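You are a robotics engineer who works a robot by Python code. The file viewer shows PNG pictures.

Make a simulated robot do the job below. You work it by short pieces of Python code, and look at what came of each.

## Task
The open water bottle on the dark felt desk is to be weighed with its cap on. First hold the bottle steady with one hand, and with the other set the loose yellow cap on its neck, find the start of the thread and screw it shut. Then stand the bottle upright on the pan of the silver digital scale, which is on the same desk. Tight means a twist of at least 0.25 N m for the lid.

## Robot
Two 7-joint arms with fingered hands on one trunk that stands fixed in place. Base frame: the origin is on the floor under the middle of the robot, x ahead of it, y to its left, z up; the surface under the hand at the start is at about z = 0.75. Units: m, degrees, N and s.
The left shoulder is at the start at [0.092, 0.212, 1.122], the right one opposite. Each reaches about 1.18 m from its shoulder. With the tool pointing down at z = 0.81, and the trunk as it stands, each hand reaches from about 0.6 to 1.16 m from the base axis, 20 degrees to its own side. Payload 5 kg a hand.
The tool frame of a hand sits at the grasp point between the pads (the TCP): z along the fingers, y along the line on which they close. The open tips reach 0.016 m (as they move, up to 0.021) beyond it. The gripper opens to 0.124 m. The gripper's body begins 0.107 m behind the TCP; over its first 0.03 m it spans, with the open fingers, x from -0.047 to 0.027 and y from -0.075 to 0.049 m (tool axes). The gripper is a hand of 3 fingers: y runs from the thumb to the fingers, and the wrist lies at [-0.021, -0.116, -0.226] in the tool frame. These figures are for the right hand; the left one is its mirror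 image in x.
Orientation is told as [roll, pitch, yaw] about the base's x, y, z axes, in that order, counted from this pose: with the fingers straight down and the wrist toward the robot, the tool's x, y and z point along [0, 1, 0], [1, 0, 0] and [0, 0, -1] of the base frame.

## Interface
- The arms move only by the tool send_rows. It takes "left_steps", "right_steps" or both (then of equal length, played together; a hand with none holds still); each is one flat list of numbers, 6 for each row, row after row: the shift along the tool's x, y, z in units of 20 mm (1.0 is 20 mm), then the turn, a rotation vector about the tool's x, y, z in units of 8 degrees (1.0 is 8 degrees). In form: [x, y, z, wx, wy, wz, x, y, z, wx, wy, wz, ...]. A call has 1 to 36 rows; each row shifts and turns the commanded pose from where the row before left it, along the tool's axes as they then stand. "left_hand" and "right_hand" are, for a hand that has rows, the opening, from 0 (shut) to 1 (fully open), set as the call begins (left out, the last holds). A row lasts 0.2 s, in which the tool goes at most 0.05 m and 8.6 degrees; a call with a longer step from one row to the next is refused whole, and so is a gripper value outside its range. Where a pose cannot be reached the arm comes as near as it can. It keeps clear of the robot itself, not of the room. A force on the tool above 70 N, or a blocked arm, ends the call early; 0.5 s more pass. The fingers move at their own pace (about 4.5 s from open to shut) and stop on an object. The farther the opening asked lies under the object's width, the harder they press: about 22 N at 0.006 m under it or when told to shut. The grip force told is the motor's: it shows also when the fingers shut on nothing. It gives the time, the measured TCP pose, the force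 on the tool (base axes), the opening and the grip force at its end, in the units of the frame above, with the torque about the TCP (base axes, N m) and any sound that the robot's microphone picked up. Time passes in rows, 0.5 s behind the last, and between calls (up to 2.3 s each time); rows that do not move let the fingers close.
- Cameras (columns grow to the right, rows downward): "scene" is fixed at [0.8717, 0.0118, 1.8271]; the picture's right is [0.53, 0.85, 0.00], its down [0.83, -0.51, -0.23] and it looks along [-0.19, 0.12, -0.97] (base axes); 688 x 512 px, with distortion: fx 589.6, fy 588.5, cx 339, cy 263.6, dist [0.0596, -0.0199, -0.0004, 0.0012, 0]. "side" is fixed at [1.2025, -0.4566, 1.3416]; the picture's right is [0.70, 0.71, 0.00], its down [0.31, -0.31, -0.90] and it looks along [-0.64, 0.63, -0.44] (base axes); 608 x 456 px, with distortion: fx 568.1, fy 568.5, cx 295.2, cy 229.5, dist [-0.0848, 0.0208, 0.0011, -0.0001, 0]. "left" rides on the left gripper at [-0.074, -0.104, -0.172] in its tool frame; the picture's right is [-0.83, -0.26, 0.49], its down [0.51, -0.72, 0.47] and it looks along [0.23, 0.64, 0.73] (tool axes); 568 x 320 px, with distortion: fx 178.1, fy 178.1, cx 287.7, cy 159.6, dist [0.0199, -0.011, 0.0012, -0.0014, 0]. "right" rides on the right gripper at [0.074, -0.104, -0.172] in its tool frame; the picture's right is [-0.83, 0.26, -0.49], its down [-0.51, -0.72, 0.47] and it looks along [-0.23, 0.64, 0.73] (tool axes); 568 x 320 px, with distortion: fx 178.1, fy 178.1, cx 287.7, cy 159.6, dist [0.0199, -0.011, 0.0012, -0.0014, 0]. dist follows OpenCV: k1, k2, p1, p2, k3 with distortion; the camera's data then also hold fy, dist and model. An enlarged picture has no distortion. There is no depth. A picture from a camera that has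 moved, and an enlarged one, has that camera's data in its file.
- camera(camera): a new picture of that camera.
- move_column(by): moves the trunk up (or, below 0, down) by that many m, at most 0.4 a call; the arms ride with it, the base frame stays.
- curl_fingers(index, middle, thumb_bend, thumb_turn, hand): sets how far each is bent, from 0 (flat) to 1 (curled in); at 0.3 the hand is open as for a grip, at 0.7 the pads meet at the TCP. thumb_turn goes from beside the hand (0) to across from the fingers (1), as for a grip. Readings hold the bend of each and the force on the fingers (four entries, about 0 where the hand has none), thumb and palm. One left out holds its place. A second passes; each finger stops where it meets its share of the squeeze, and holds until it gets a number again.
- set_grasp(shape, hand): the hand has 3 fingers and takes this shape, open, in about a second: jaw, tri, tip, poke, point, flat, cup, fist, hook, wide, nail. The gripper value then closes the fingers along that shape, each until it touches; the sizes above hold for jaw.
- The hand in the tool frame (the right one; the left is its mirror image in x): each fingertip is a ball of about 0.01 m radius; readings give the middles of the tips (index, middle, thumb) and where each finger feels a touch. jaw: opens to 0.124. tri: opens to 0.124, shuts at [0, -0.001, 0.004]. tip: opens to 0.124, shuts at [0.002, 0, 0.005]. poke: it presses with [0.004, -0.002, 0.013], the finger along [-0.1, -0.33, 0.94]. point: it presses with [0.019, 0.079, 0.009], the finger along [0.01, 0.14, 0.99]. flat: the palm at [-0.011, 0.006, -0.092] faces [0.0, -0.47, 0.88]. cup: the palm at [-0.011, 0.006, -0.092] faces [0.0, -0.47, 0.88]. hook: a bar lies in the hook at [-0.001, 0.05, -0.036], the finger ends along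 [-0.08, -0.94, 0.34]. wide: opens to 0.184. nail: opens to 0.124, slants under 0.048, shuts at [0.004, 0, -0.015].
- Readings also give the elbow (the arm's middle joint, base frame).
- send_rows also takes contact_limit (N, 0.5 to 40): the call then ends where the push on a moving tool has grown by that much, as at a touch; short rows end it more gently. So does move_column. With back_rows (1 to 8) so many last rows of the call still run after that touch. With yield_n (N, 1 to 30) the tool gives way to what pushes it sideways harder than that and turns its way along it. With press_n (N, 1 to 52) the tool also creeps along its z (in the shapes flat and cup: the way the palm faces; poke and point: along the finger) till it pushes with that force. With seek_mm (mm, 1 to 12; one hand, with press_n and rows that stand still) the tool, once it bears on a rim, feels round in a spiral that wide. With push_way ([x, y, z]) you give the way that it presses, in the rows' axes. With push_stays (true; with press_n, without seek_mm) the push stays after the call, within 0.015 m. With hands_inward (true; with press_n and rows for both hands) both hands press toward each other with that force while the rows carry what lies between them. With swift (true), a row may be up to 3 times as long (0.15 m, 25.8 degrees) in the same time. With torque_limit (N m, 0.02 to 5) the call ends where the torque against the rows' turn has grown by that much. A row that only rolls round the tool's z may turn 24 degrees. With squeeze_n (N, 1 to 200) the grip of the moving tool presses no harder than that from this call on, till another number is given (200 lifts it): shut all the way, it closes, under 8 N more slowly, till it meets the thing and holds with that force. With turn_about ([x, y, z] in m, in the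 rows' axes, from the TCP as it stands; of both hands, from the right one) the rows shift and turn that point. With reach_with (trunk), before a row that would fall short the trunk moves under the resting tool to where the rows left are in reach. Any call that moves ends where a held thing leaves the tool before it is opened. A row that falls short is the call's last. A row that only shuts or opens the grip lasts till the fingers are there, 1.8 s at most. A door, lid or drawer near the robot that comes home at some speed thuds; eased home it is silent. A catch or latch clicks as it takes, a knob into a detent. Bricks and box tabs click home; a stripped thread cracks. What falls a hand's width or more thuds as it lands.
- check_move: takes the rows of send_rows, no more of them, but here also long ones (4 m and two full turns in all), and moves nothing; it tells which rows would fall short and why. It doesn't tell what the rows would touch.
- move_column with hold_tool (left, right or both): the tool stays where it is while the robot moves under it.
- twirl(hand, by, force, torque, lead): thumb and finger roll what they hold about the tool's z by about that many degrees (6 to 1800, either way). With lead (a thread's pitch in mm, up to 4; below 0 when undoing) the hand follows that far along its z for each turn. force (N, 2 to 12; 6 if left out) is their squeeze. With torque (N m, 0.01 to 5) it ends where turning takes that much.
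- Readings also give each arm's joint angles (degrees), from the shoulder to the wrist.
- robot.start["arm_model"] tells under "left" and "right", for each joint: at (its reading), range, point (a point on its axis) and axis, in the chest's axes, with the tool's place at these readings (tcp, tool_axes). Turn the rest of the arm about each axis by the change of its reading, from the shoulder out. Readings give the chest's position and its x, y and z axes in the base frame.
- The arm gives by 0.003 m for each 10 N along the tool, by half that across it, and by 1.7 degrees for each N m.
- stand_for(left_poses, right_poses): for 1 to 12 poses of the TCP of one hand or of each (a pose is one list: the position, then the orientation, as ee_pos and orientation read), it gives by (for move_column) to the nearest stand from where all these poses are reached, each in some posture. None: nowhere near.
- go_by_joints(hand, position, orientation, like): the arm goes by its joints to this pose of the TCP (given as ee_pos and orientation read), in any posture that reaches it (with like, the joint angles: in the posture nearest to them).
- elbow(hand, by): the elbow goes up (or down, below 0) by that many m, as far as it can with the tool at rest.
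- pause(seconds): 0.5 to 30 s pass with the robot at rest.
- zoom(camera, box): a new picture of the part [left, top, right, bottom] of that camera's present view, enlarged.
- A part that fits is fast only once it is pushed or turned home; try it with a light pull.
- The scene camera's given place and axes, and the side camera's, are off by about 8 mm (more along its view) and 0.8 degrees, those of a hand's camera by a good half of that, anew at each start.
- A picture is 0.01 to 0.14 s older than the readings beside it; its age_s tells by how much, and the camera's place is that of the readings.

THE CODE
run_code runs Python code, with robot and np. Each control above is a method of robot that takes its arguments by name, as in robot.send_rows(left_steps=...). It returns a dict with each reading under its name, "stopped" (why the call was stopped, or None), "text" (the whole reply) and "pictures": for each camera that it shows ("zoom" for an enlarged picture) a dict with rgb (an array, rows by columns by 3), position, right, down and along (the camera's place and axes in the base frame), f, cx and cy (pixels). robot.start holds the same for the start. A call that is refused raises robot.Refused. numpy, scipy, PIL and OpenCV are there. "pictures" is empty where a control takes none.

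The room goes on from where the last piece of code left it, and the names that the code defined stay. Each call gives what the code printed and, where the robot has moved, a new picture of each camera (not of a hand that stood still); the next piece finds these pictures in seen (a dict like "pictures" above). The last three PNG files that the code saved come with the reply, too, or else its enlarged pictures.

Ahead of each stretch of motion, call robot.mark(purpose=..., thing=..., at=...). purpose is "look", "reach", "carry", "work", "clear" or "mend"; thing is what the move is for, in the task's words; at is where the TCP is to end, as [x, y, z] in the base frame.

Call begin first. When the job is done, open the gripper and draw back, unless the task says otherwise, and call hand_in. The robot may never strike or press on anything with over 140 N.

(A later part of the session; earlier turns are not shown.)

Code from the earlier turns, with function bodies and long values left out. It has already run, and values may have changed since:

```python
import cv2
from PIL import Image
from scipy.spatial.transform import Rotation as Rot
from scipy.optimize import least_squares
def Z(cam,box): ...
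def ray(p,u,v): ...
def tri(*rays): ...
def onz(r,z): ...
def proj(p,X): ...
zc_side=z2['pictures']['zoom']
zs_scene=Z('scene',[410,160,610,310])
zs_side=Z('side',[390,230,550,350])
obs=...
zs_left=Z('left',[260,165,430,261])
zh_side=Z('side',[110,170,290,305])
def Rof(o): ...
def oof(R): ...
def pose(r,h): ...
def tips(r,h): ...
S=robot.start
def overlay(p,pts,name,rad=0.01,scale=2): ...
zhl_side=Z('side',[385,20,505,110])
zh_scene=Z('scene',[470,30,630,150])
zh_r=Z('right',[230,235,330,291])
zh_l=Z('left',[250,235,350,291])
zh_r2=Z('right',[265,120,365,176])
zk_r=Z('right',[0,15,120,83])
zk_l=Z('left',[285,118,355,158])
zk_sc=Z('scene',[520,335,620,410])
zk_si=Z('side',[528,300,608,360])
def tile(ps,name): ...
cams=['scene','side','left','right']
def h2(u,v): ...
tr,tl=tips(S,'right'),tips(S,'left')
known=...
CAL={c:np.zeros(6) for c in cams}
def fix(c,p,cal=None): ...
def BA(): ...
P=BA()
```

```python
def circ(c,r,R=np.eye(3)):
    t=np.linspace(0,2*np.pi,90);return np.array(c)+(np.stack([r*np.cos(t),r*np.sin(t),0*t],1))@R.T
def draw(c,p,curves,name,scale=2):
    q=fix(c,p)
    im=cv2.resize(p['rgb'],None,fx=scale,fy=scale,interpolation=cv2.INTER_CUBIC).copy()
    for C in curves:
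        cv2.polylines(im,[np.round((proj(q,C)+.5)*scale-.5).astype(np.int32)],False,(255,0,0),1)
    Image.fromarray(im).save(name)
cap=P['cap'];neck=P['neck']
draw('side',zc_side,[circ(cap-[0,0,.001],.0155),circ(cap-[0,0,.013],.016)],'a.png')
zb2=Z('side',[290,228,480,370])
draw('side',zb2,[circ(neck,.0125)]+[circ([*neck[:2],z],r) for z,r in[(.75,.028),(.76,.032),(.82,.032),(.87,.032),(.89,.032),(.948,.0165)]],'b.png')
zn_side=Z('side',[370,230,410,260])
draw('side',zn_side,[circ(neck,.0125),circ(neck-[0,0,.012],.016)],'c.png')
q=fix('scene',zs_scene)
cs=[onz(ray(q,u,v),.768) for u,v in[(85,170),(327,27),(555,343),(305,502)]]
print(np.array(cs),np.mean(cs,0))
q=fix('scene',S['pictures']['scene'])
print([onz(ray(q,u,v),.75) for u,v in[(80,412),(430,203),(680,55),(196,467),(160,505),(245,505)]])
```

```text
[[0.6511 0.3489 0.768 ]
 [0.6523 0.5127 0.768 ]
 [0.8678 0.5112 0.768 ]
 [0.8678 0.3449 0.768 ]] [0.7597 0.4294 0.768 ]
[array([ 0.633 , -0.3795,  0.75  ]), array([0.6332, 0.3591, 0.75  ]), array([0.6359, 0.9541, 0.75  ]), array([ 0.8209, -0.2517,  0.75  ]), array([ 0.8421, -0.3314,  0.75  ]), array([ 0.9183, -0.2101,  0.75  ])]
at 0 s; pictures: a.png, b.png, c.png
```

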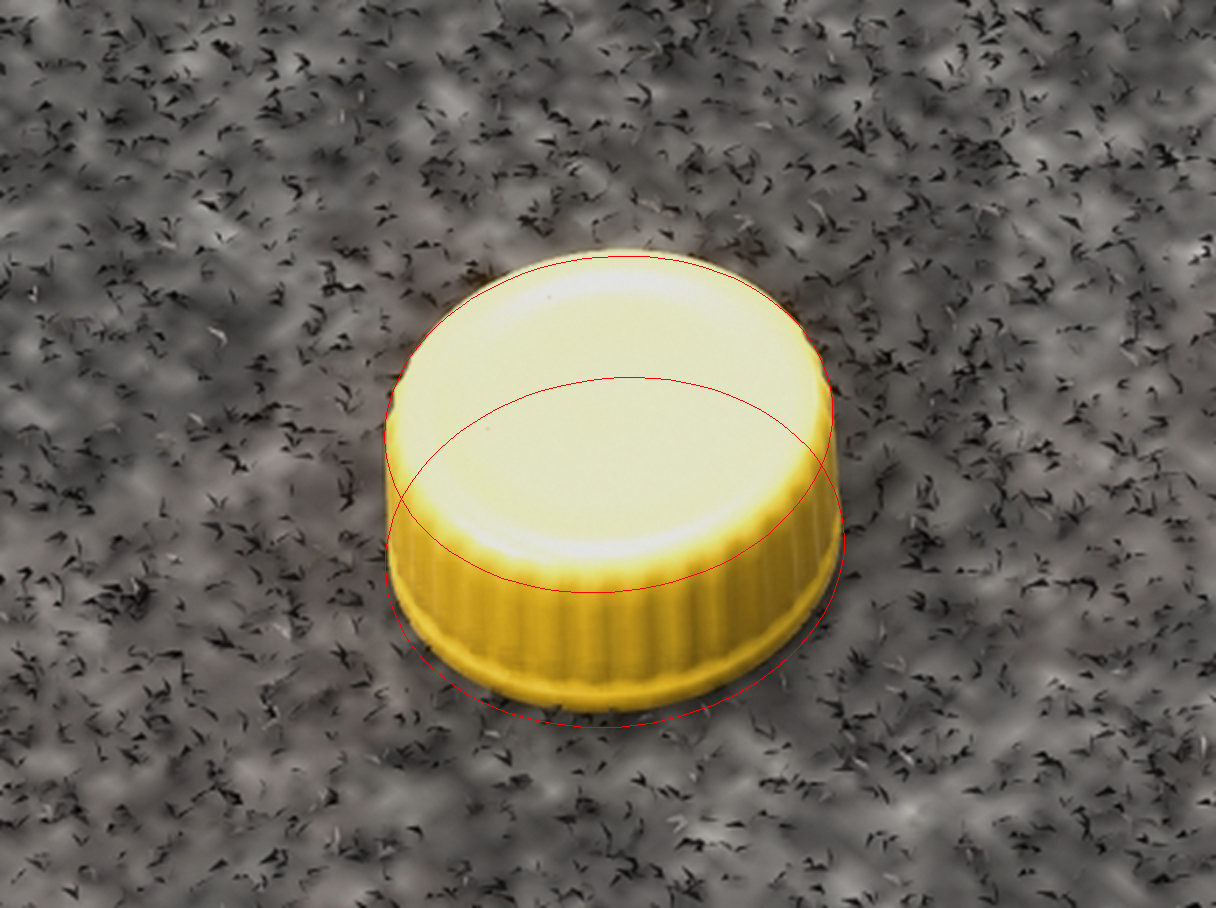

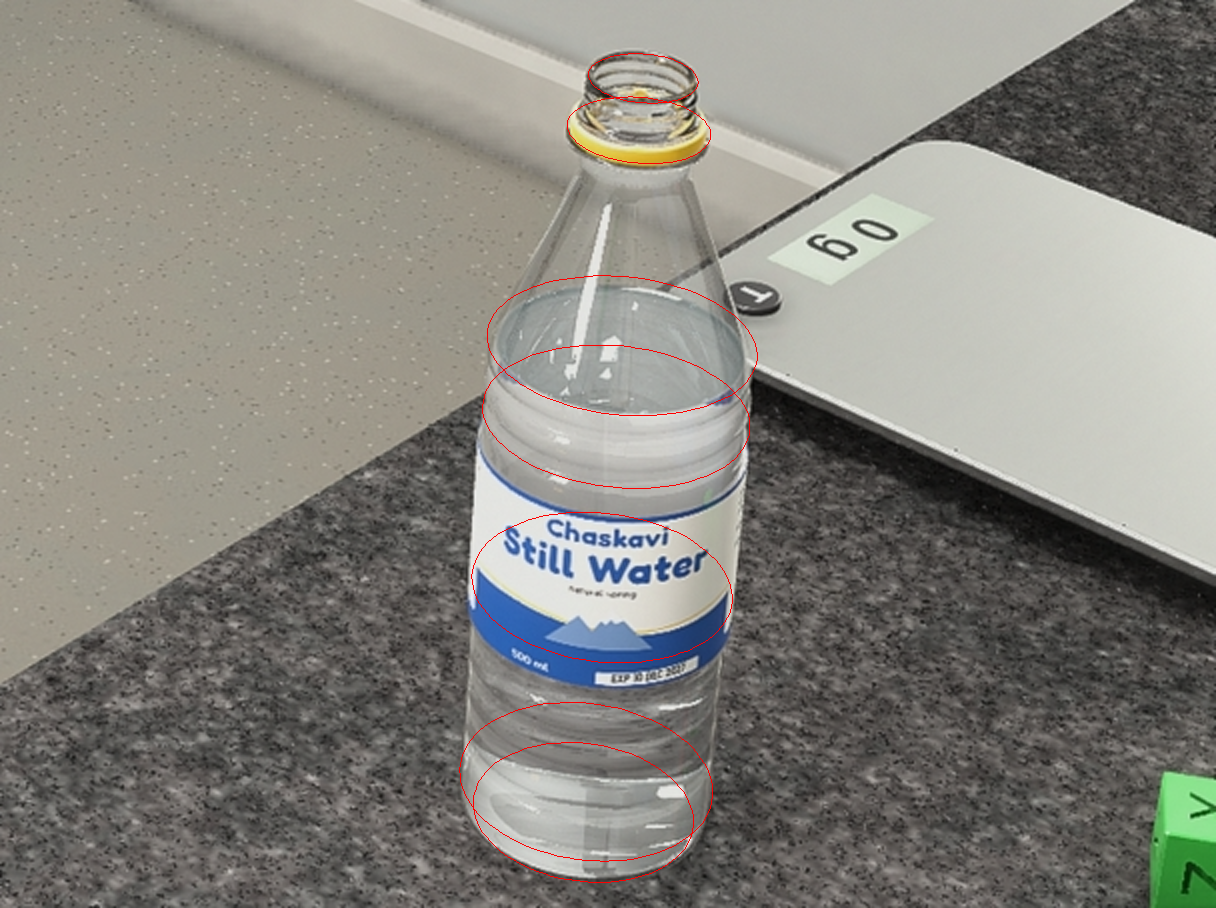

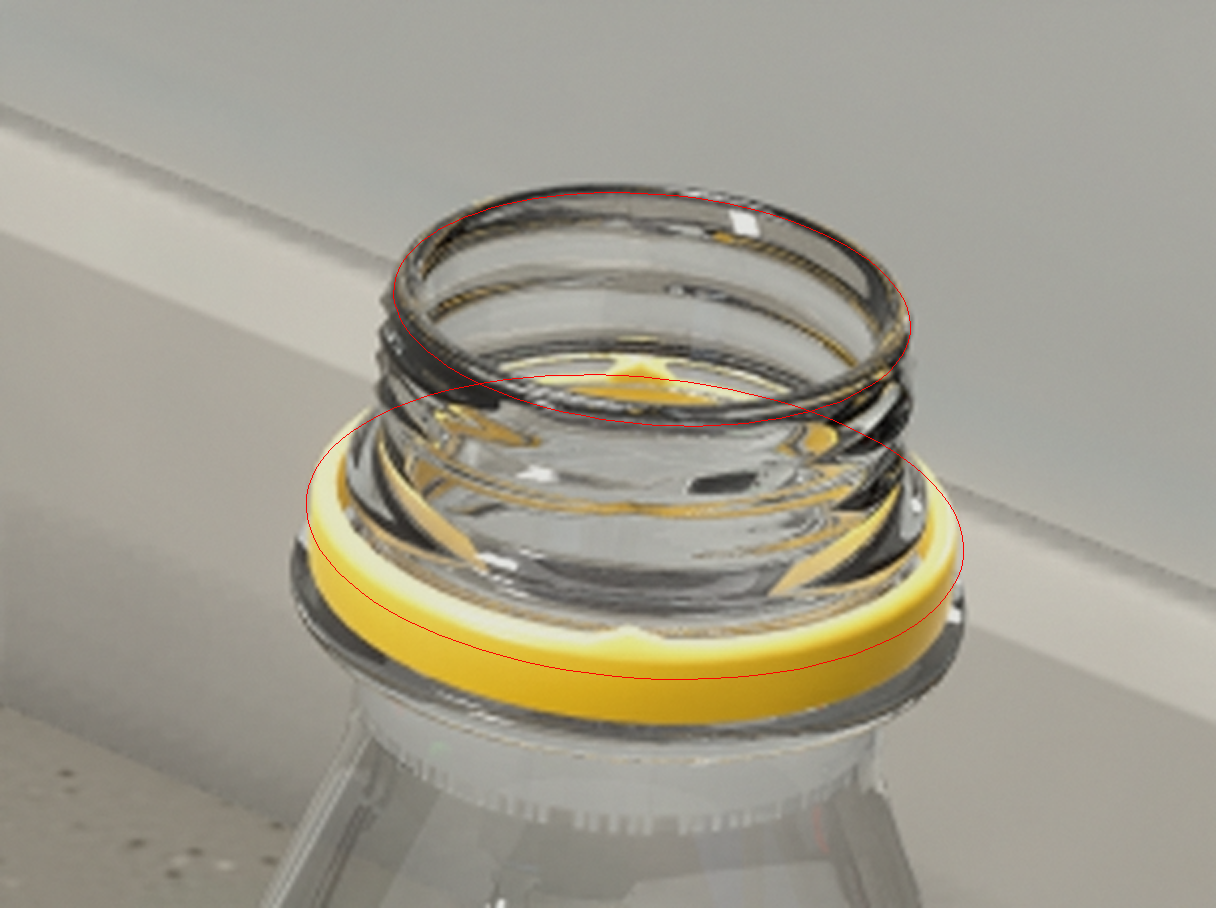

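```python
from scipy.spatial.transform import Slerp
def rows_from(poses,p0,Rc):
    out=[];p=np.array(p0,float);R=Rc.copy()
    for q,Q in poses:
        out+=list(R.T@(np.array(q)-p)/.02)+list(np.degrees(Rot.from_matrix(R.T@Q).as_rotvec())/8)
        p=np.array(q,float);R=Q
    return [float(x) for x in out]
def Rside(a,tilt=0):
    a=np.radians(a);t=np.radians(tilt)
    z=np.array([np.cos(a)*np.cos(t),-np.sin(a)*np.cos(t),-np.sin(t)]);y=np.array([np.sin(a),np.cos(a),0]);return np.stack([np.cross(y,z),y,z],1)
def Ry(y): return Rof([0,0,y])
pr,Rr=pose(S,'right');pl,Rl=pose(S,'left')
top=neck+[0,0,.008]
r=robot.check_move(right_steps=rows_from([(top,Ry(0))]+[(top,Ry(y)) for y in range(15,271,15)],pr,Rr));print(r['text'])
r=robot.check_move(right_steps=rows_from([(top,Ry(0))]+[(top,Ry(-y)) for y in range(15,271,15)],pr,Rr));print(r['text'])
print(r.keys())
for a in (30,45,60,75,90):
    Q=Rside(a);g=np.array([neck[0],neck[1],.84])
    r=robot.check_move(left_steps=rows_from([(g-Q[:,2]*.1+[0,0,.02],Q),(g+Q[:,2]*.01,Q),(g+[0,0,.05],Q),(np.array([.775,.43,.89]),Q),(np.array([.775,.43,.858]),Q)],pl,Rl));print(a,oof(Q),r['text'])
```

```text
right hand would fall short: row 6, 7, 8, 9, 10, 11, 12, 13, 14, 15, 16, 17 (row 6: joint 7 at its end (1 is at the shoulder); short by 0.001 m and 13.0 degrees; another posture of the arm reaches the last pose; with reach_with the robot looks for a place from which the rows are in reach)
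right fingertips at the last pose, as now bent (base frame): [[0.784, 0.087, 0.966], [0.759, 0.086, 0.965], [0.775, 0.23, 0.968]]
every row is in reach
right fingertips at the last pose, as now bent (base frame): [[0.766, 0.229, 0.966], [0.791, 0.23, 0.965], [0.775, 0.086, 0.968]]
dict_keys(['stopped', 'text', 'every row is in reach', 'right fingertips at the last pose, as now bent (base frame)', 'pictures'])
30 [-90.   0.  60.] every row is in reach
left fingertips at the last pose, as now bent (base frame): [[0.815, 0.488, 0.868], [0.816, 0.488, 0.843], [0.741, 0.365, 0.859]]
45 [-90.   0.  45.] every row is in reach
left fingertips at the last pose, as now bent (base frame): [[0.829, 0.476, 0.867], [0.829, 0.475, 0.842], [0.726, 0.376, 0.859]]
60 [-90.   0.  30.] every row is in reach
left fingertips at the last pose, as now bent (base frame): [[0.839, 0.461, 0.868], [0.84, 0.46, 0.843], [0.714, 0.391, 0.859]]
75 [-90.   0.  15.] every row is in reach
left fingertips at the last pose, as now bent (base frame): [[0.845, 0.443, 0.868], [0.846, 0.442, 0.843], [0.707, 0.408, 0.859]]
90 [-90.   0.   0.] every row is in reach
left fingertips at the last pose, as now bent (base frame): [[0.847, 0.425, 0.868], [0.847, 0.424, 0.843], [0.704, 0.427, 0.859]]
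at 0 s; pictures: scene, side
```

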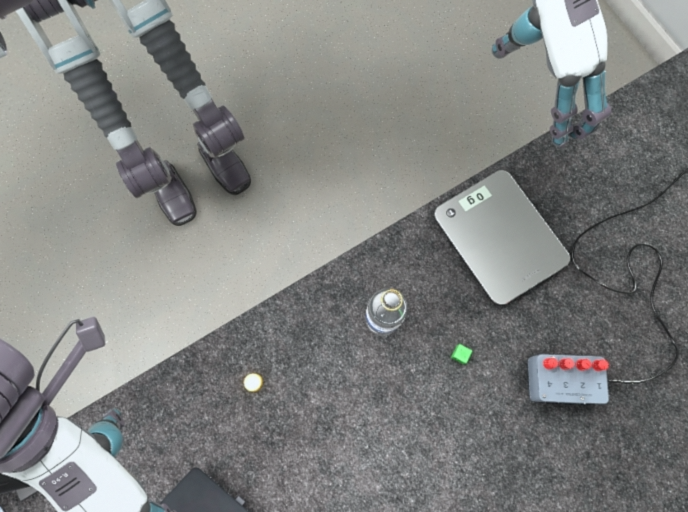

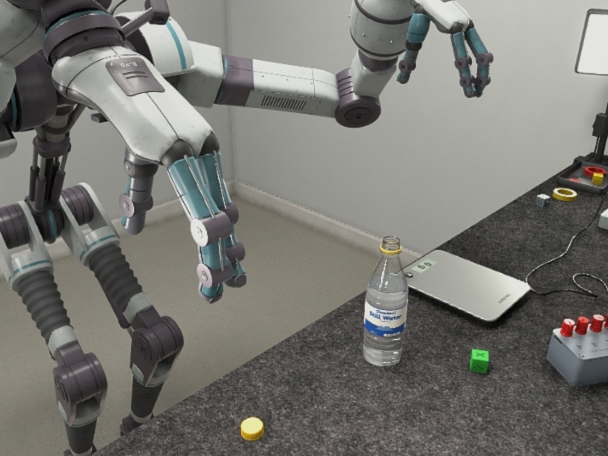

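```python
def ease(t): return t*t*(3-2*t)
def bez(ps,t):
    ps=[np.array(p,float) for p in ps]
    while len(ps)>1: ps=[(1-t)*a+t*b for a,b in zip(ps,ps[1:])]
    return ps[0]
def path(ctrl,Ra,Rb,n,r0=0,r1=1):
    sl=Slerp([0,1],Rot.from_matrix([Ra,Rb]));out=[]
    for i in range(1,n+1):
        t=i/n
        out.append((bez(ctrl,ease(t)),sl(ease(np.clip((t-r0)/(r1-r0),0,1))).as_matrix()))
    return out
def mx(rows):
    a=np.array(rows).reshape(-1,6);return np.linalg.norm(a[:,:3],axis=1).max()*20,np.linalg.norm(a[:,3:],axis=1).max()*8
QL=Rside(42)
gL=np.array([neck[0],neck[1],.845])+QL[:,2]*.002
N=26
pL=path([pl,pl+[.0,-.08,-.17],gL-QL[:,2]*.16+[0,0,.005],gL],Rl,QL,N,0,.76)
rowsL=rows_from(pL,pl,Rl)
QR=Ry(10)
capT=np.array([-.003,.001,0])
gR=np.array([cap[0],cap[1],.797])-QR@capT
pR=path([pr,pr+[-.04,.08,-.08],gR+[0,0,.12],gR],Rr,QR,N)
rowsR=rows_from(pR,pr,Rr)
print(mx(rowsL),mx(rowsR))
hp=np.array([[-.009,.071,.004],[.016,.071,.005],[0,-.072,.002],[0,-.065,-.03],[-.02,.07,-.04],[.025,.075,-.04],[0,0,-.08]])
for p,R in pL:
    w=p+hp@R.T
    print(p,oof(R).round(),(np.linalg.norm(w[:,:2]-neck[:2],axis=1).min()-.0325-.012).round(3),w[:,2].min().round(3))
print(robot.check_move(left_steps=rowsL,right_steps=rowsR)['text'])
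```

```text
(np.float64(25.161160991568124), np.float64(7.5436289365266544)) (np.float64(20.022045439253766), np.float64(0.5757851615839736))
[0.6591 0.429  1.1326] [-1. -0.  0.] 0.21 1.128
[0.6591 0.426  1.1263] [-2. -1.  1.] 0.209 1.122
[0.6591 0.4211 1.1162] [-5. -2.  2.] 0.208 1.111
[0.6591 0.4146 1.103 ] [-9. -4.  4.] 0.207 1.096
[0.6592 0.4066 1.0871] [-14.  -5.   7.] 0.205 1.079
[0.6593 0.3972 1.069 ] [-19.  -7.  10.] 0.199 1.059
[0.6596 0.3866 1.0494] [-25.  -8.  13.] 0.193 1.037
[0.6602 0.3749 1.0287] [-32.  -9.  16.] 0.186 1.016
[0.6613 0.3621 1.0076] [-39. -10.  20.] 0.178 0.994
[0.6629 0.3486 0.9865] [-46. -10.  24.] 0.17 0.973
[0.6653 0.3343 0.9659] [-53. -10.  29.] 0.161 0.953
[0.6686 0.3194 0.9463] [-60.  -9.  32.] 0.151 0.934
[0.673  0.3041 0.928 ] [-66.  -8.  36.] 0.14 0.917
[0.6786 0.2886 0.9114] [-72.  -6.  39.] 0.127 0.903
[0.6854 0.2729 0.8966] [-77.  -5.  42.] 0.111 0.886
[0.6934 0.2574 0.8839] [-82.  -3.  44.] 0.095 0.869
[0.7026 0.2421 0.8732] [-85.  -2.  46.] 0.08 0.854
[0.7126 0.2273 0.8645] [-88.  -1.  47.] 0.066 0.842
[0.7233 0.2133 0.8579] [-90.  -0.  48.] 0.054 0.833
[0.7342 0.2002 0.8529] [-90.   0.  48.] 0.044 0.828
[0.7448 0.1884 0.8495] [-90.   0.  48.] 0.036 0.824
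[0.7548 0.1782 0.8473] [-90.   0.  48.] 0.031 0.822
[0.7634 0.1697 0.846 ] [-90.   0.  48.] 0.027 0.821
[0.7702 0.1634 0.8453] [-90.   0.  48.] 0.027 0.82
[0.7745 0.1594 0.8451] [-90.   0.  48.] 0.027 0.82
[0.7761 0.158  0.845 ] [-90.   0.  48.] 0.026 0.82
every row is in reach
left fingertips at the last pose, as now bent (base frame): [[0.827, 0.207, 0.855], [0.828, 0.206, 0.83], [0.73, 0.102, 0.846]]
right fingertips at the last pose, as now bent (base frame): [[0.817, -0.076, 0.794], [0.823, -0.1, 0.793], [0.678, -0.11, 0.796]]
at 0 s; pictures: scene, side
```

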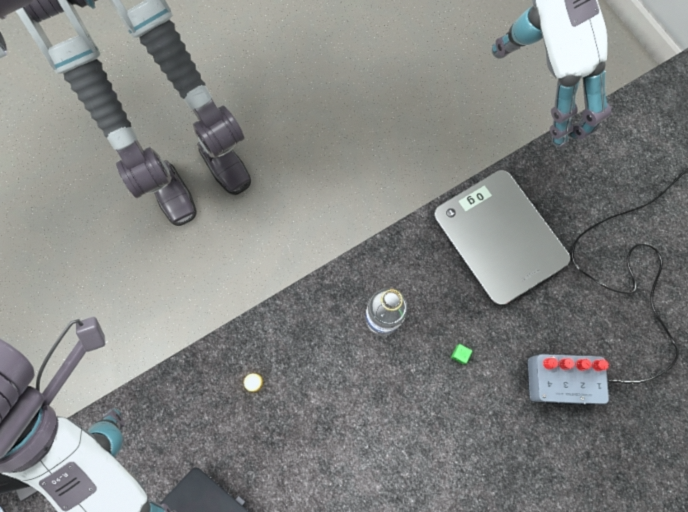

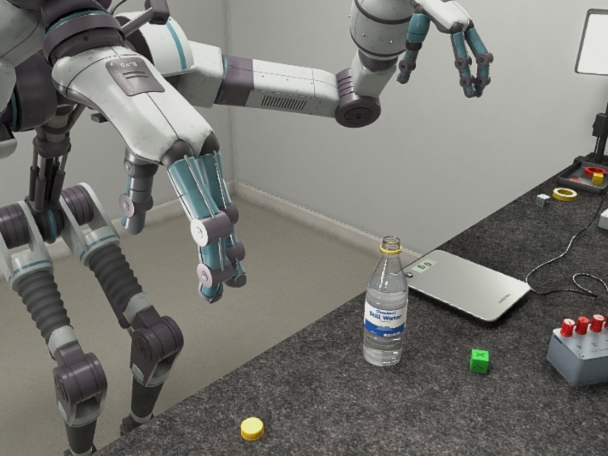

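```python
robot.mark(purpose='reach',thing='water bottle',at=[float(x) for x in gL])
r=robot.send_rows(left_steps=rowsL,right_steps=rowsR,left_hand=0.87,right_hand=0.33)
print(r['text'])
CMD={'left':(gL.copy(),QL.copy()),'right':(gR.copy(),QR.copy())}
print(gL,gR)
r1=r
```

```text
t: 5.7
left_ee_pos: [0.777, 0.1564, 0.8457]
left_orientation: [-90.3, 0.2, 48.1]
left_ft_force: [-0.4, 0.1, -0.2]
left_wrist_torque: [0.04, -0.02, 0.04]
left_width: 0.108
left_grasp_force: 0.0
left_shape: jaw
left_bend: [0.35, 0.35, 0.35, 0.98]
left_finger forces: [0.0, 0.1, 0.0, 0.0, 0.0, 0.1]
left_fingertips: [[-0.0081, 0.0643, 0.0045], [0.0145, 0.064, 0.0047], [0.0001, -0.0652, 0.004]]
left_joint angles: [34.4, 4.8, -2.1, 118.9, 5.9, -28.6, 89.8]
left_elbow: [0.1279, 0.2482, 0.6442]
right_ee_pos: [0.7489, -0.0971, 0.7978]
right_orientation: [-0.3, -0.1, 9.7]
right_ft_force: [1.0, 0.3, -0.5]
right_wrist_torque: [0.0, 0.0, -0.01]
right_width: 0.0409
right_grasp_force: 0.1
right_shape: jaw
right_bend: [0.57, 0.57, 0.56, 1.0]
right_finger forces: [0.0, 0.0, 0.1, 0.0, 0.0, 0.0]
right_fingertips: [[0.0086, 0.0303, 0.0045], [-0.0154, 0.0299, 0.005], [-0.0005, -0.0311, 0.0033]]
right_joint angles: [95.6, 43.7, -67.0, 114.4, -138.4, 78.7, -124.6]
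right_elbow: [0.4228, -0.5198, 0.9567]
left joints allow a turn about the tool's z of: [310.0, -130.0]
right joints allow a turn about the tool's z of: [310.0, -40.0]
trunk travel left (down, up): [-0.312, 0.251]
chest position: [0.075, 0.0007, 1.1317]
chest axes: [[0.8249, -0.0001, -0.5652], [0.0, 1.0, 0.0], [0.5652, 0.0, 0.8249]]
[0.7761 0.158  0.845 ] [ 0.7482 -0.0957  0.797 ]
at 6 s; pictures: scene, right, left, side
```

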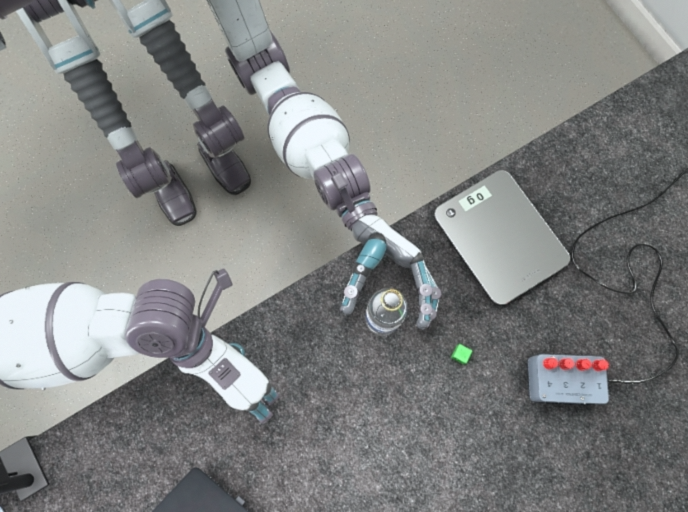

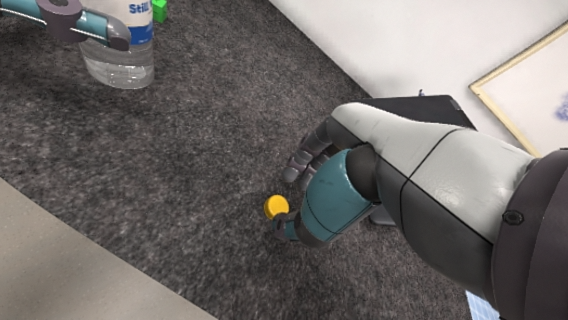

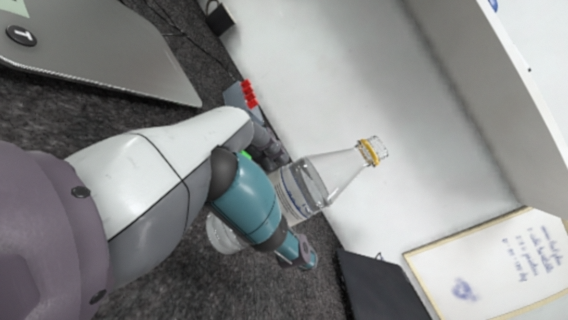

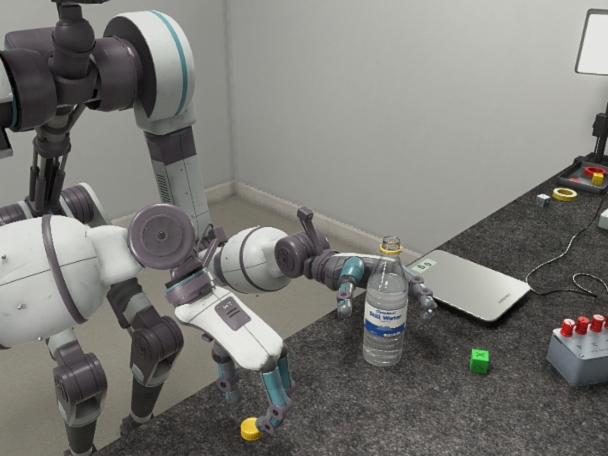

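```python
def ball(c,p,X,rad=.01):
    q=fix(c,p);d=X-q['position'];d/=np.linalg.norm(d)
    a=np.cross(d,[0,0,1.]);a/=np.linalg.norm(a);b=np.cross(d,a);t=np.linspace(0,2*np.pi,60)
    return X+rad*(np.outer(np.cos(t),a)+np.outer(np.sin(t),b))
zz=robot.zoom(camera='right',box=[225,165,355,238]);print(zz['text']);za=zz['pictures']['zoom']
print(za['position'],r1['pictures']['right']['position'] if r1['pictures'] else None,seen['right']['position'])
capc=[circ(cap-[0,0,.0005],.0155),circ(cap-[0,0,.0118],.0158)]
draw('right',za,capc+[ball('right',za,X) for X in tips(r1,'right')],'a.png')
zb=Z('side',[205,375,305,450])
draw('side',zb,capc+[ball('side',zb,X) for X in tips(r1,'right')],'b.png')
zc=Z('scene',[325,255,455,352])
draw('scene',zc,[circ(neck,.0125),circ([*neck[:2],.845],.0325)]+[ball('scene',zc,X) for X in tips(r1,'left')],'c.png')
```

```text
4.38 times; it has an f, cx and cy of its own
[ 0.6328 -0.043   0.9684] None [ 0.6328 -0.043   0.9684]
at 6 s; pictures: a.png, b.png, c.png
```

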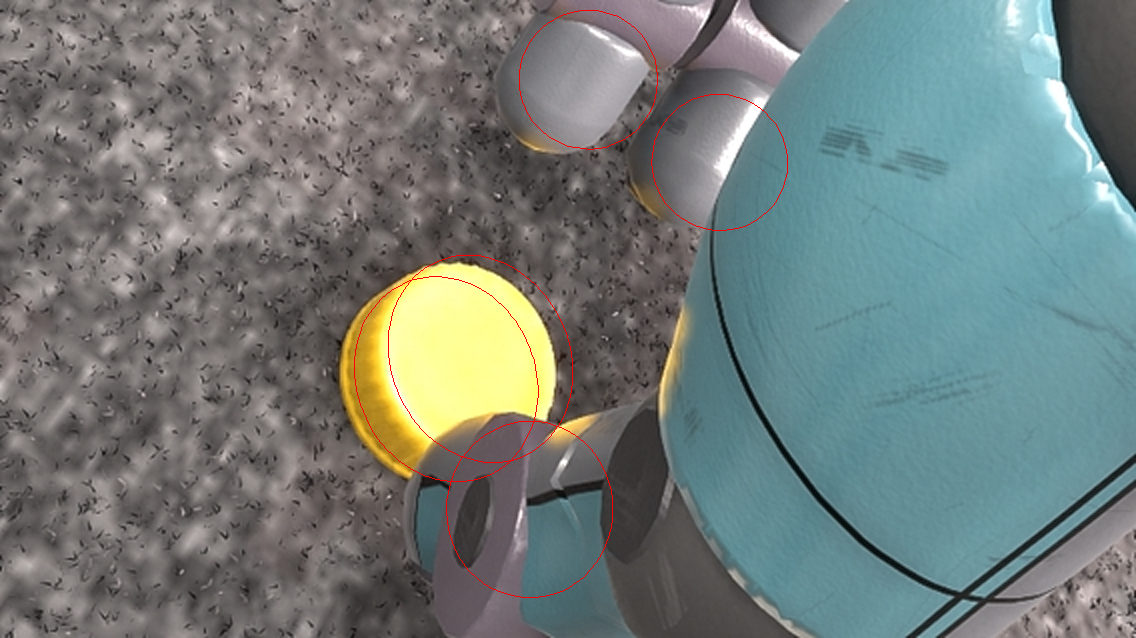

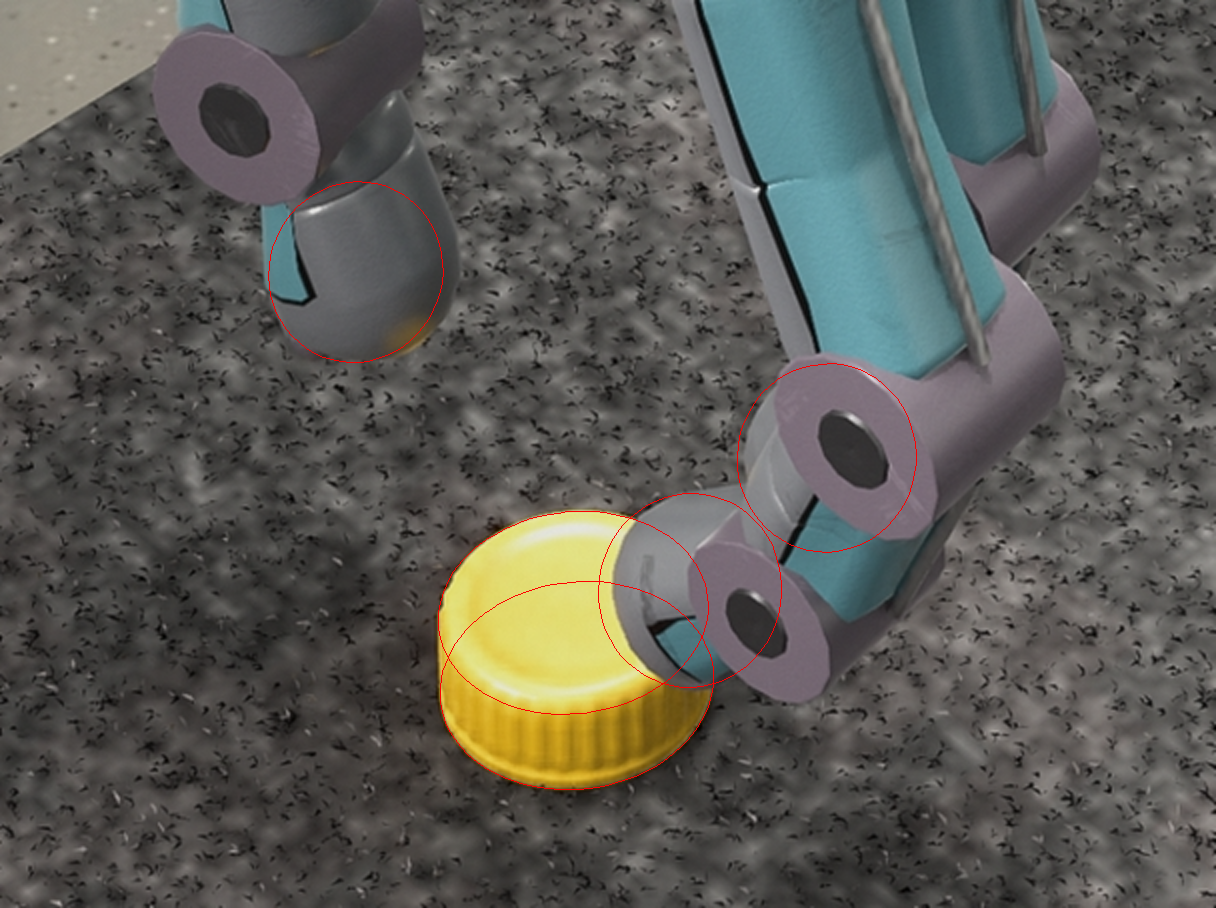

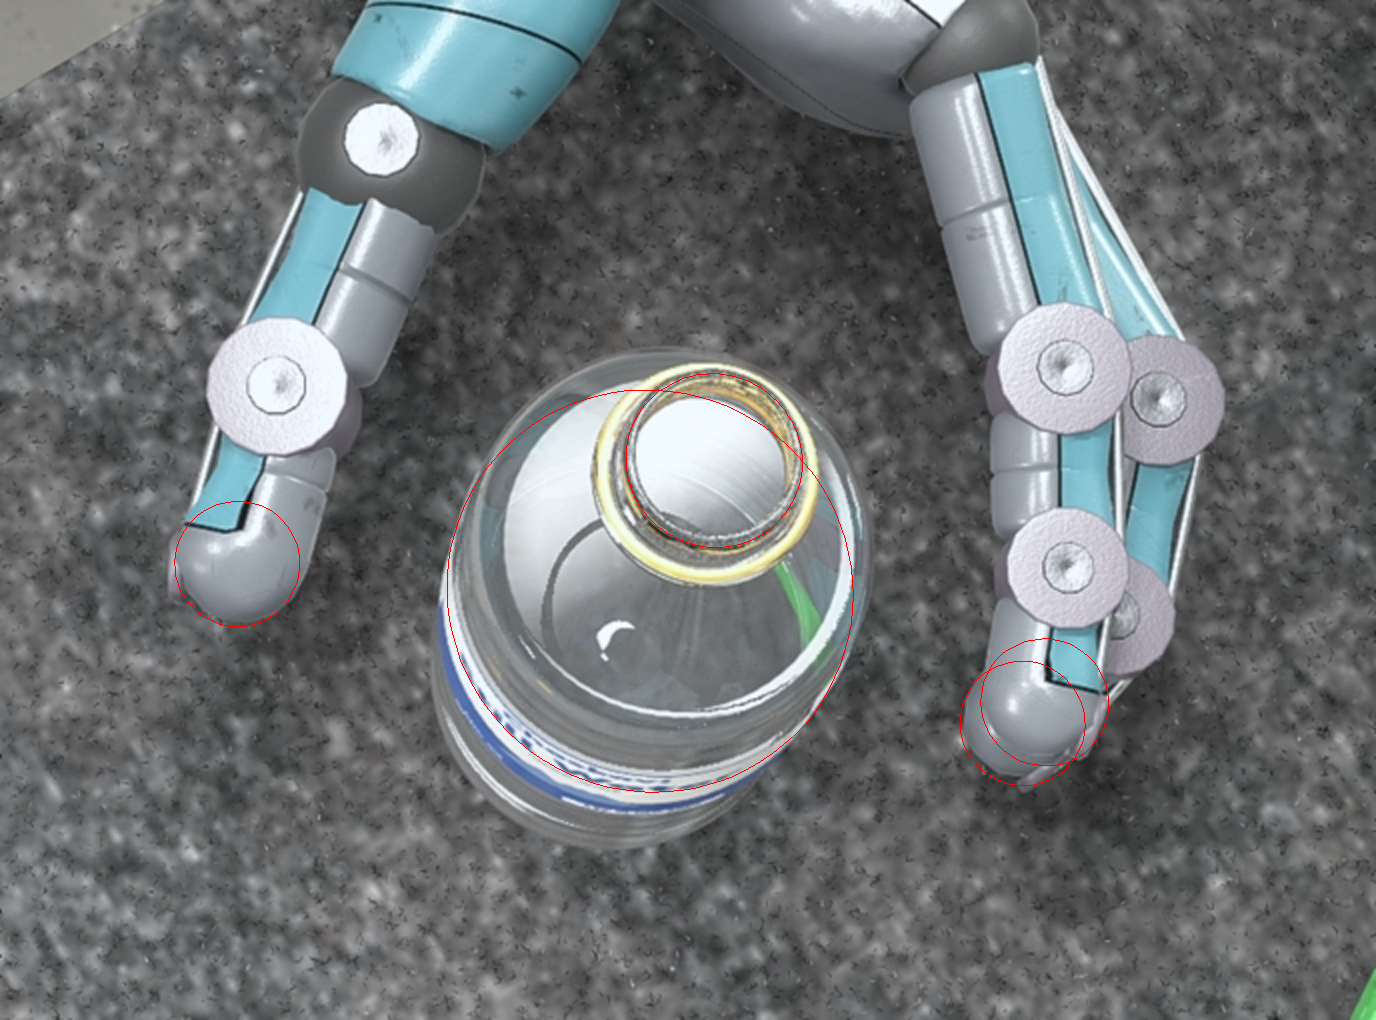

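```python
def show(r,hs=('left','right')):
    for l in r['text'].split('\n'):
        if l.startswith(('chest','trunk')) or '_elbow' in l or '_shape' in l or '_bend' in l: continue
        if any(l.startswith(h) for h in ('left','right') if h not in hs): continue
        print(l)
    print('stopped:',r['stopped'])
zn_left=Z('left',[340,130,410,170])
robot.mark(purpose='reach',thing='water bottle',at=[float(x) for x in gL])
r2=robot.send_rows(left_steps=[0.]*6*3,left_hand=0.0,squeeze_n=15)
show(r2)
```

```text
t: 8.7
left_ee_pos: [0.7771, 0.1564, 0.8455]
left_orientation: [-90.3, 0.2, 48.1]
left_ft_force: [0.2, -0.4, 0.2]
left_mean force: [0.15, 0.11, 0.04]
left_wrist_torque: [0.01, -0.02, -0.02]
left_width: 0.0552
left_grasp_force: 14.9
left_finger forces: [9.5, 5.3, 0.0, 0.1, 14.0, 0.1]
left_fingertips: [[-0.0088, 0.0375, 0.0054], [0.015, 0.0375, 0.0053], [0.0003, -0.038, 0.0035]]
left_touch: [[-0.0089, 0.0302, 0.0043], [0.0163, 0.03, 0.0035], [-0.0006, -0.0293, 0.0023]]
left_joint angles: [34.4, 4.7, -2.1, 118.8, 5.9, -28.5, 89.8]
right_ee_pos: [0.7489, -0.0971, 0.7978]
right_orientation: [-0.3, -0.1, 9.7]
right_ft_force: [1.1, -0.2, -0.1]
right_mean force: [0.02, 0.0, -0.1]
right_wrist_torque: [0.0, 0.02, 0.01]
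right_width: 0.0409
right_grasp_force: 0.0
right_finger forces: [0.0, 0.1, 0.1, 0.0, 0.0, 0.1]
right_fingertips: [[0.0086, 0.0303, 0.0045], [-0.0154, 0.0299, 0.005], [-0.0005, -0.0311, 0.0033]]
right_joint angles: [95.6, 43.7, -67.0, 114.4, -138.3, 78.7, -124.6]
left joints allow a turn about the tool's z of: [310.0, -130.0]
stopped: None
at 9 s; pictures: scene, left, side, 043_zoom.png
```

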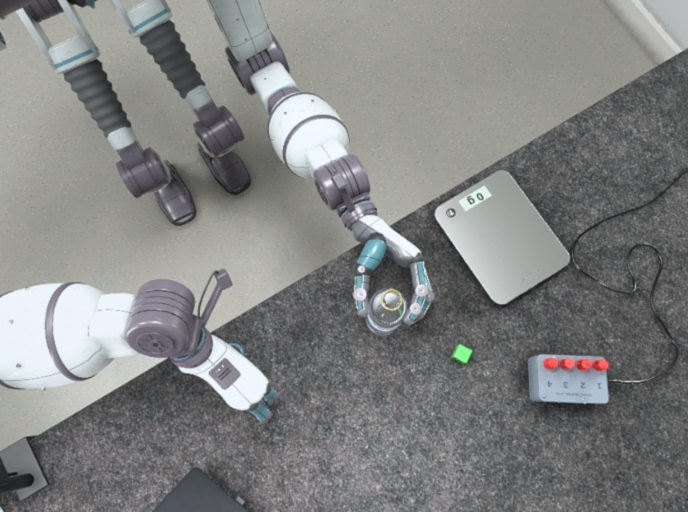

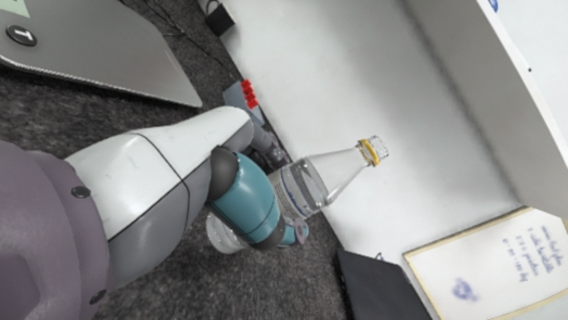

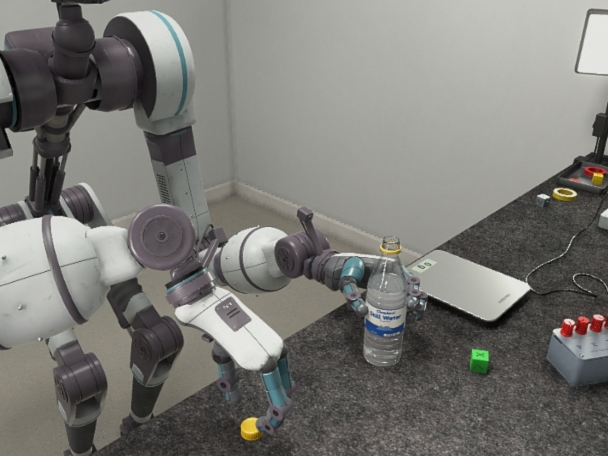

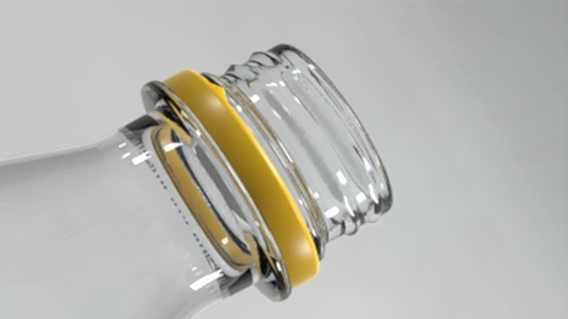

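```python
zc2=Z('scene',[325,255,455,352])
draw('scene',zc2,[circ(neck,.0125),circ([*neck[:2],.845],.0325)]+[ball('scene',zc2,X) for X in tips(r2,'left')],'a.png')
zb3=Z('side',[290,228,480,370])
draw('side',zb3,[circ(neck,.0125)],'b.png')
zn_left2=Z('left',[340,130,410,170]);zn_side2=Z('side',[370,230,410,260])
tile([zn_left,zn_left2,zn_side,zn_side2],'c.png')
```

```text
at 9 s; pictures: a.png, b.png, c.png
```

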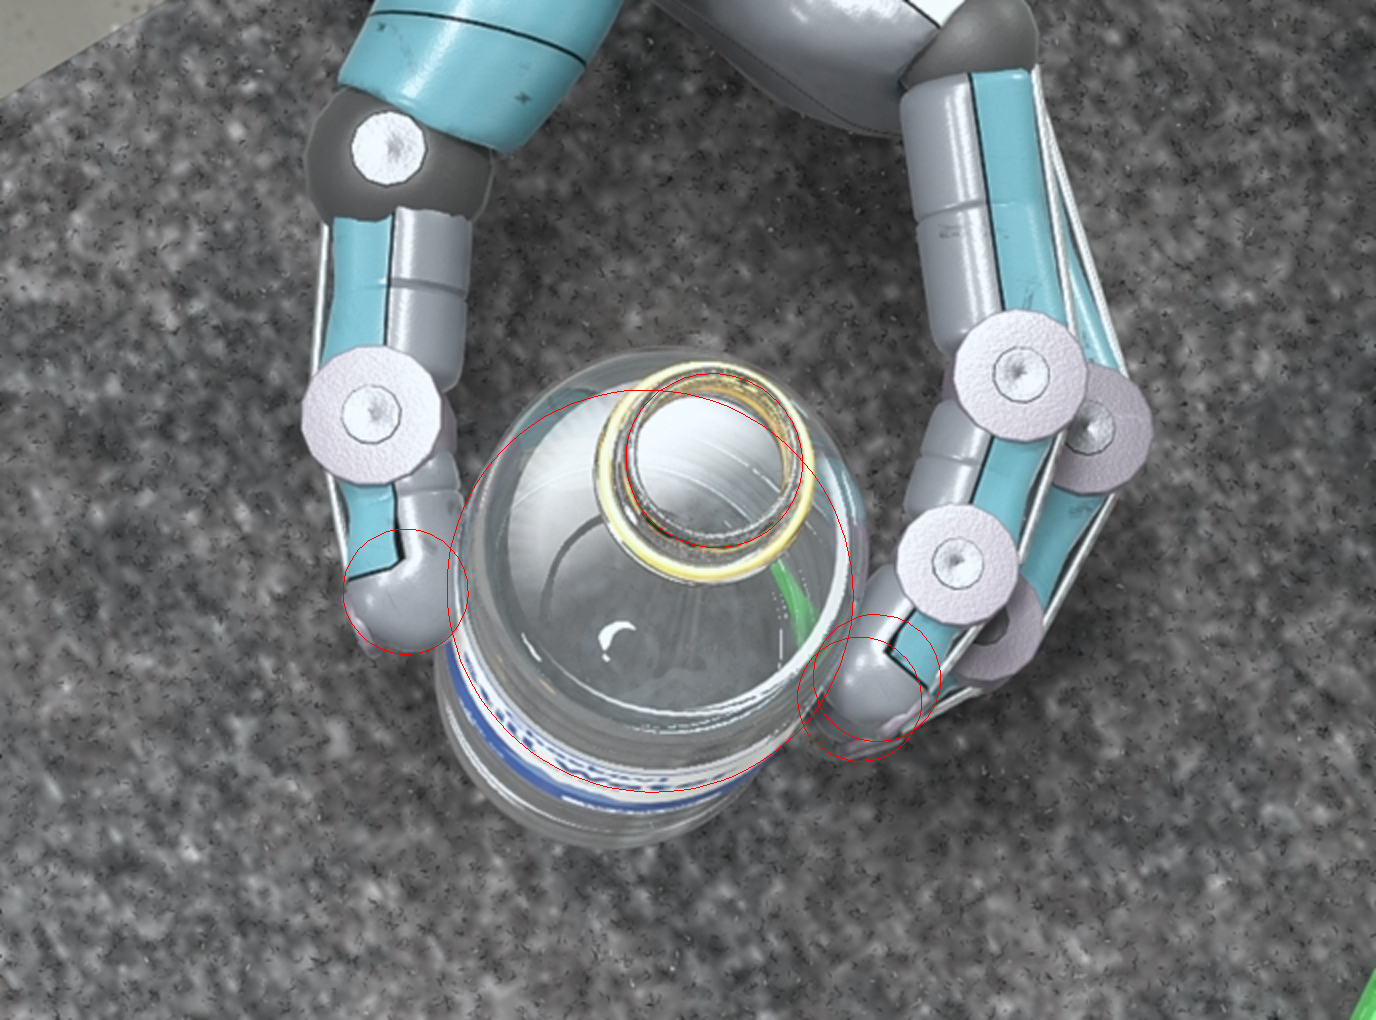

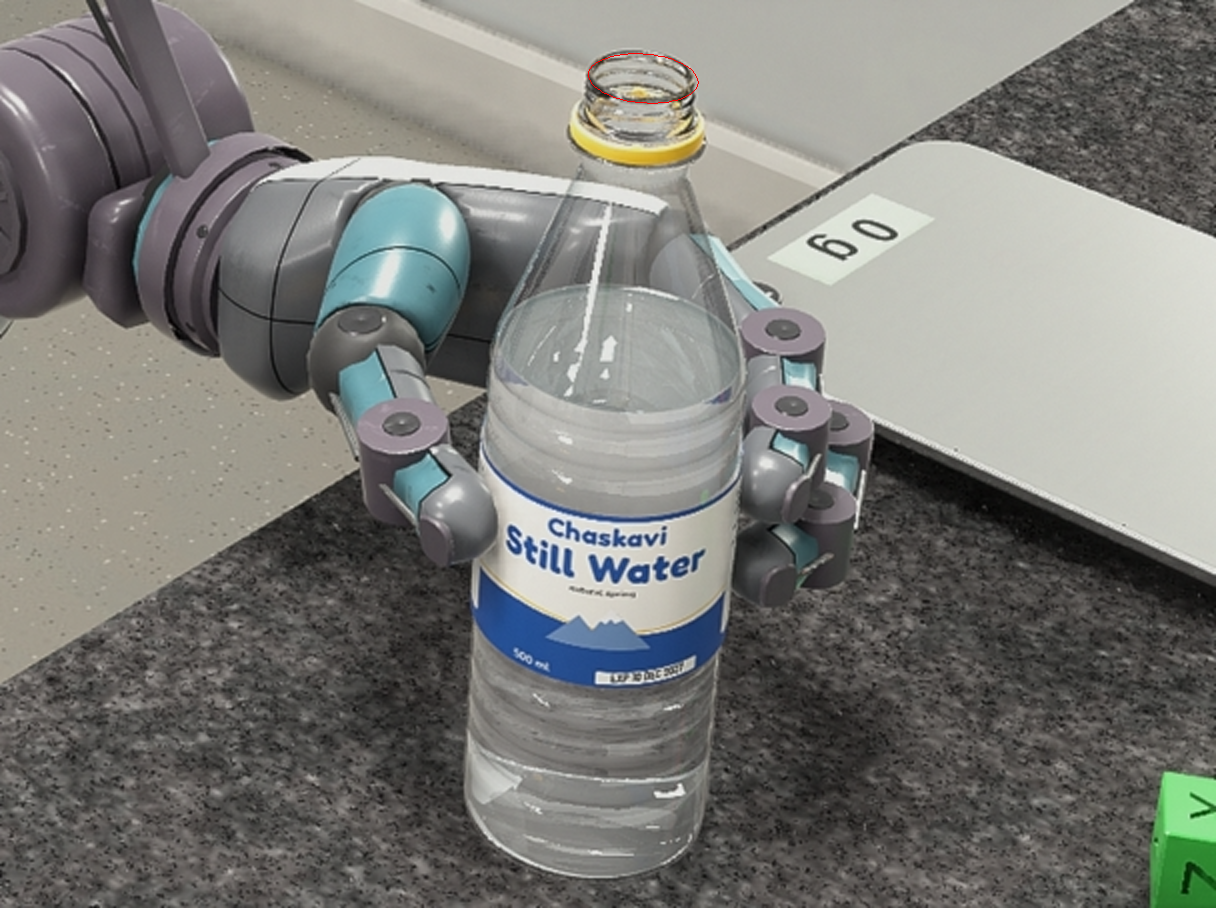

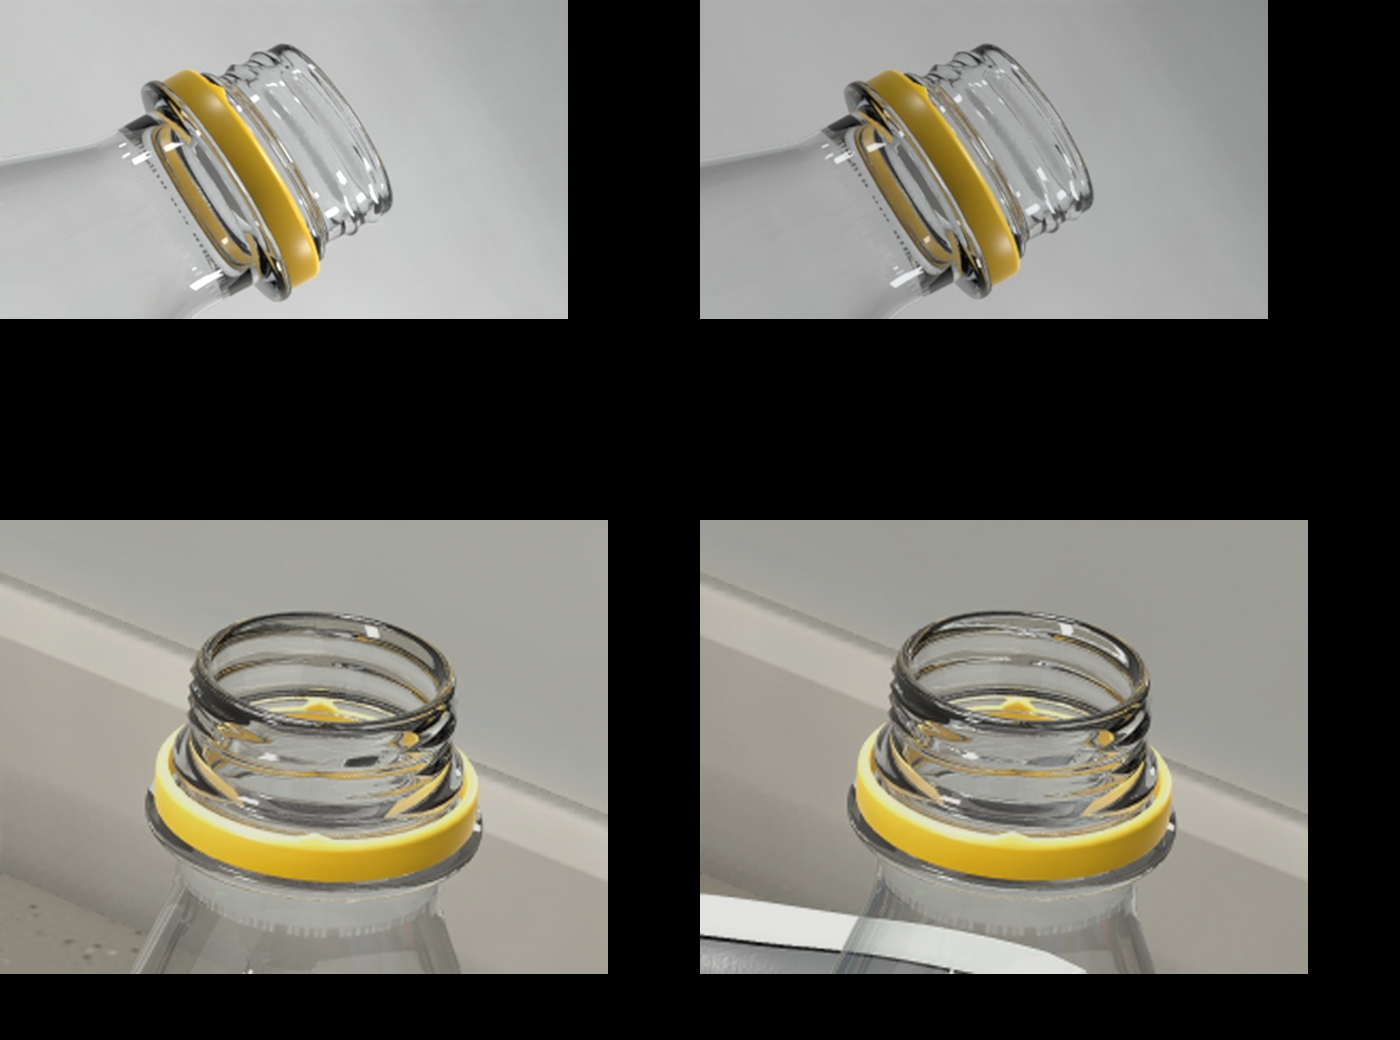

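```python
def go(h,poses,**kw):
    p,R=CMD[h]
    r=getattr(robot,'send_rows')(**{h+'_steps':rows_from(poses,p,R)},**kw)
    CMD[h]=(np.array(poses[-1][0],float),poses[-1][1].copy())
    if r['stopped']: CMD[h]=pose(r,h)
    return r
p,R=CMD['right']
e=p+R@np.array([.0008,-.0005,0])
zs=[.793,.788,.783,.778,.773,.7695,.7675,.7665,.766,.7655,.765,.7646,.7642]
robot.mark(purpose='reach',thing='yellow cap',at=[float(e[0]),float(e[1]),.765])
r3=go('right',[(np.array([e[0],e[1],z]),R) for z in zs]+[(np.array([e[0],e[1],zs[-1]]),R)]*2,contact_limit=2.5)
show(r3,['right'])
zb=Z('side',[205,380,305,455]);za=Z('right',[225,165,355,238])
```

```text
t: 12.4
right_ee_pos: [0.7472, -0.0969, 0.7673]
right_orientation: [-0.3, 0.0, 9.7]
right_ft_force: [0.2, 0.1, 0.9]
right_mean force: [0.33, 0.24, 2.31]
right_wrist_torque: [0.03, 0.02, 0.0]
right_width: 0.0396
right_grasp_force: 0.0
right_finger forces: [0.0, 0.0, 0.0, 0.0, 0.7, 0.1]
right_fingertips: [[0.0086, 0.0303, 0.0045], [-0.0154, 0.0299, 0.005], [-0.001, -0.0321, 0.0039]]
right_touch: [-, -, [0.0053, -0.0361, 0.0167]]
right_joint angles: [93.5, 43.5, -68.2, 113.5, -140.8, 76.6, -124.0]
right joints allow a turn about the tool's z of: [310.0, -40.0]
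stopped in row 15 (right hand): the force on the tool changed by as much as was asked; the commanded pose now lies on the row's line, as far along as the tool got
stopped: stopped in row 15 (right hand): the force on the tool changed by as much as was asked; the commanded pose now lies on the row's line, as far along as the tool got
at 12 s; pictures: scene, right, side, 051_zoom.png, 052_zoom.png
```

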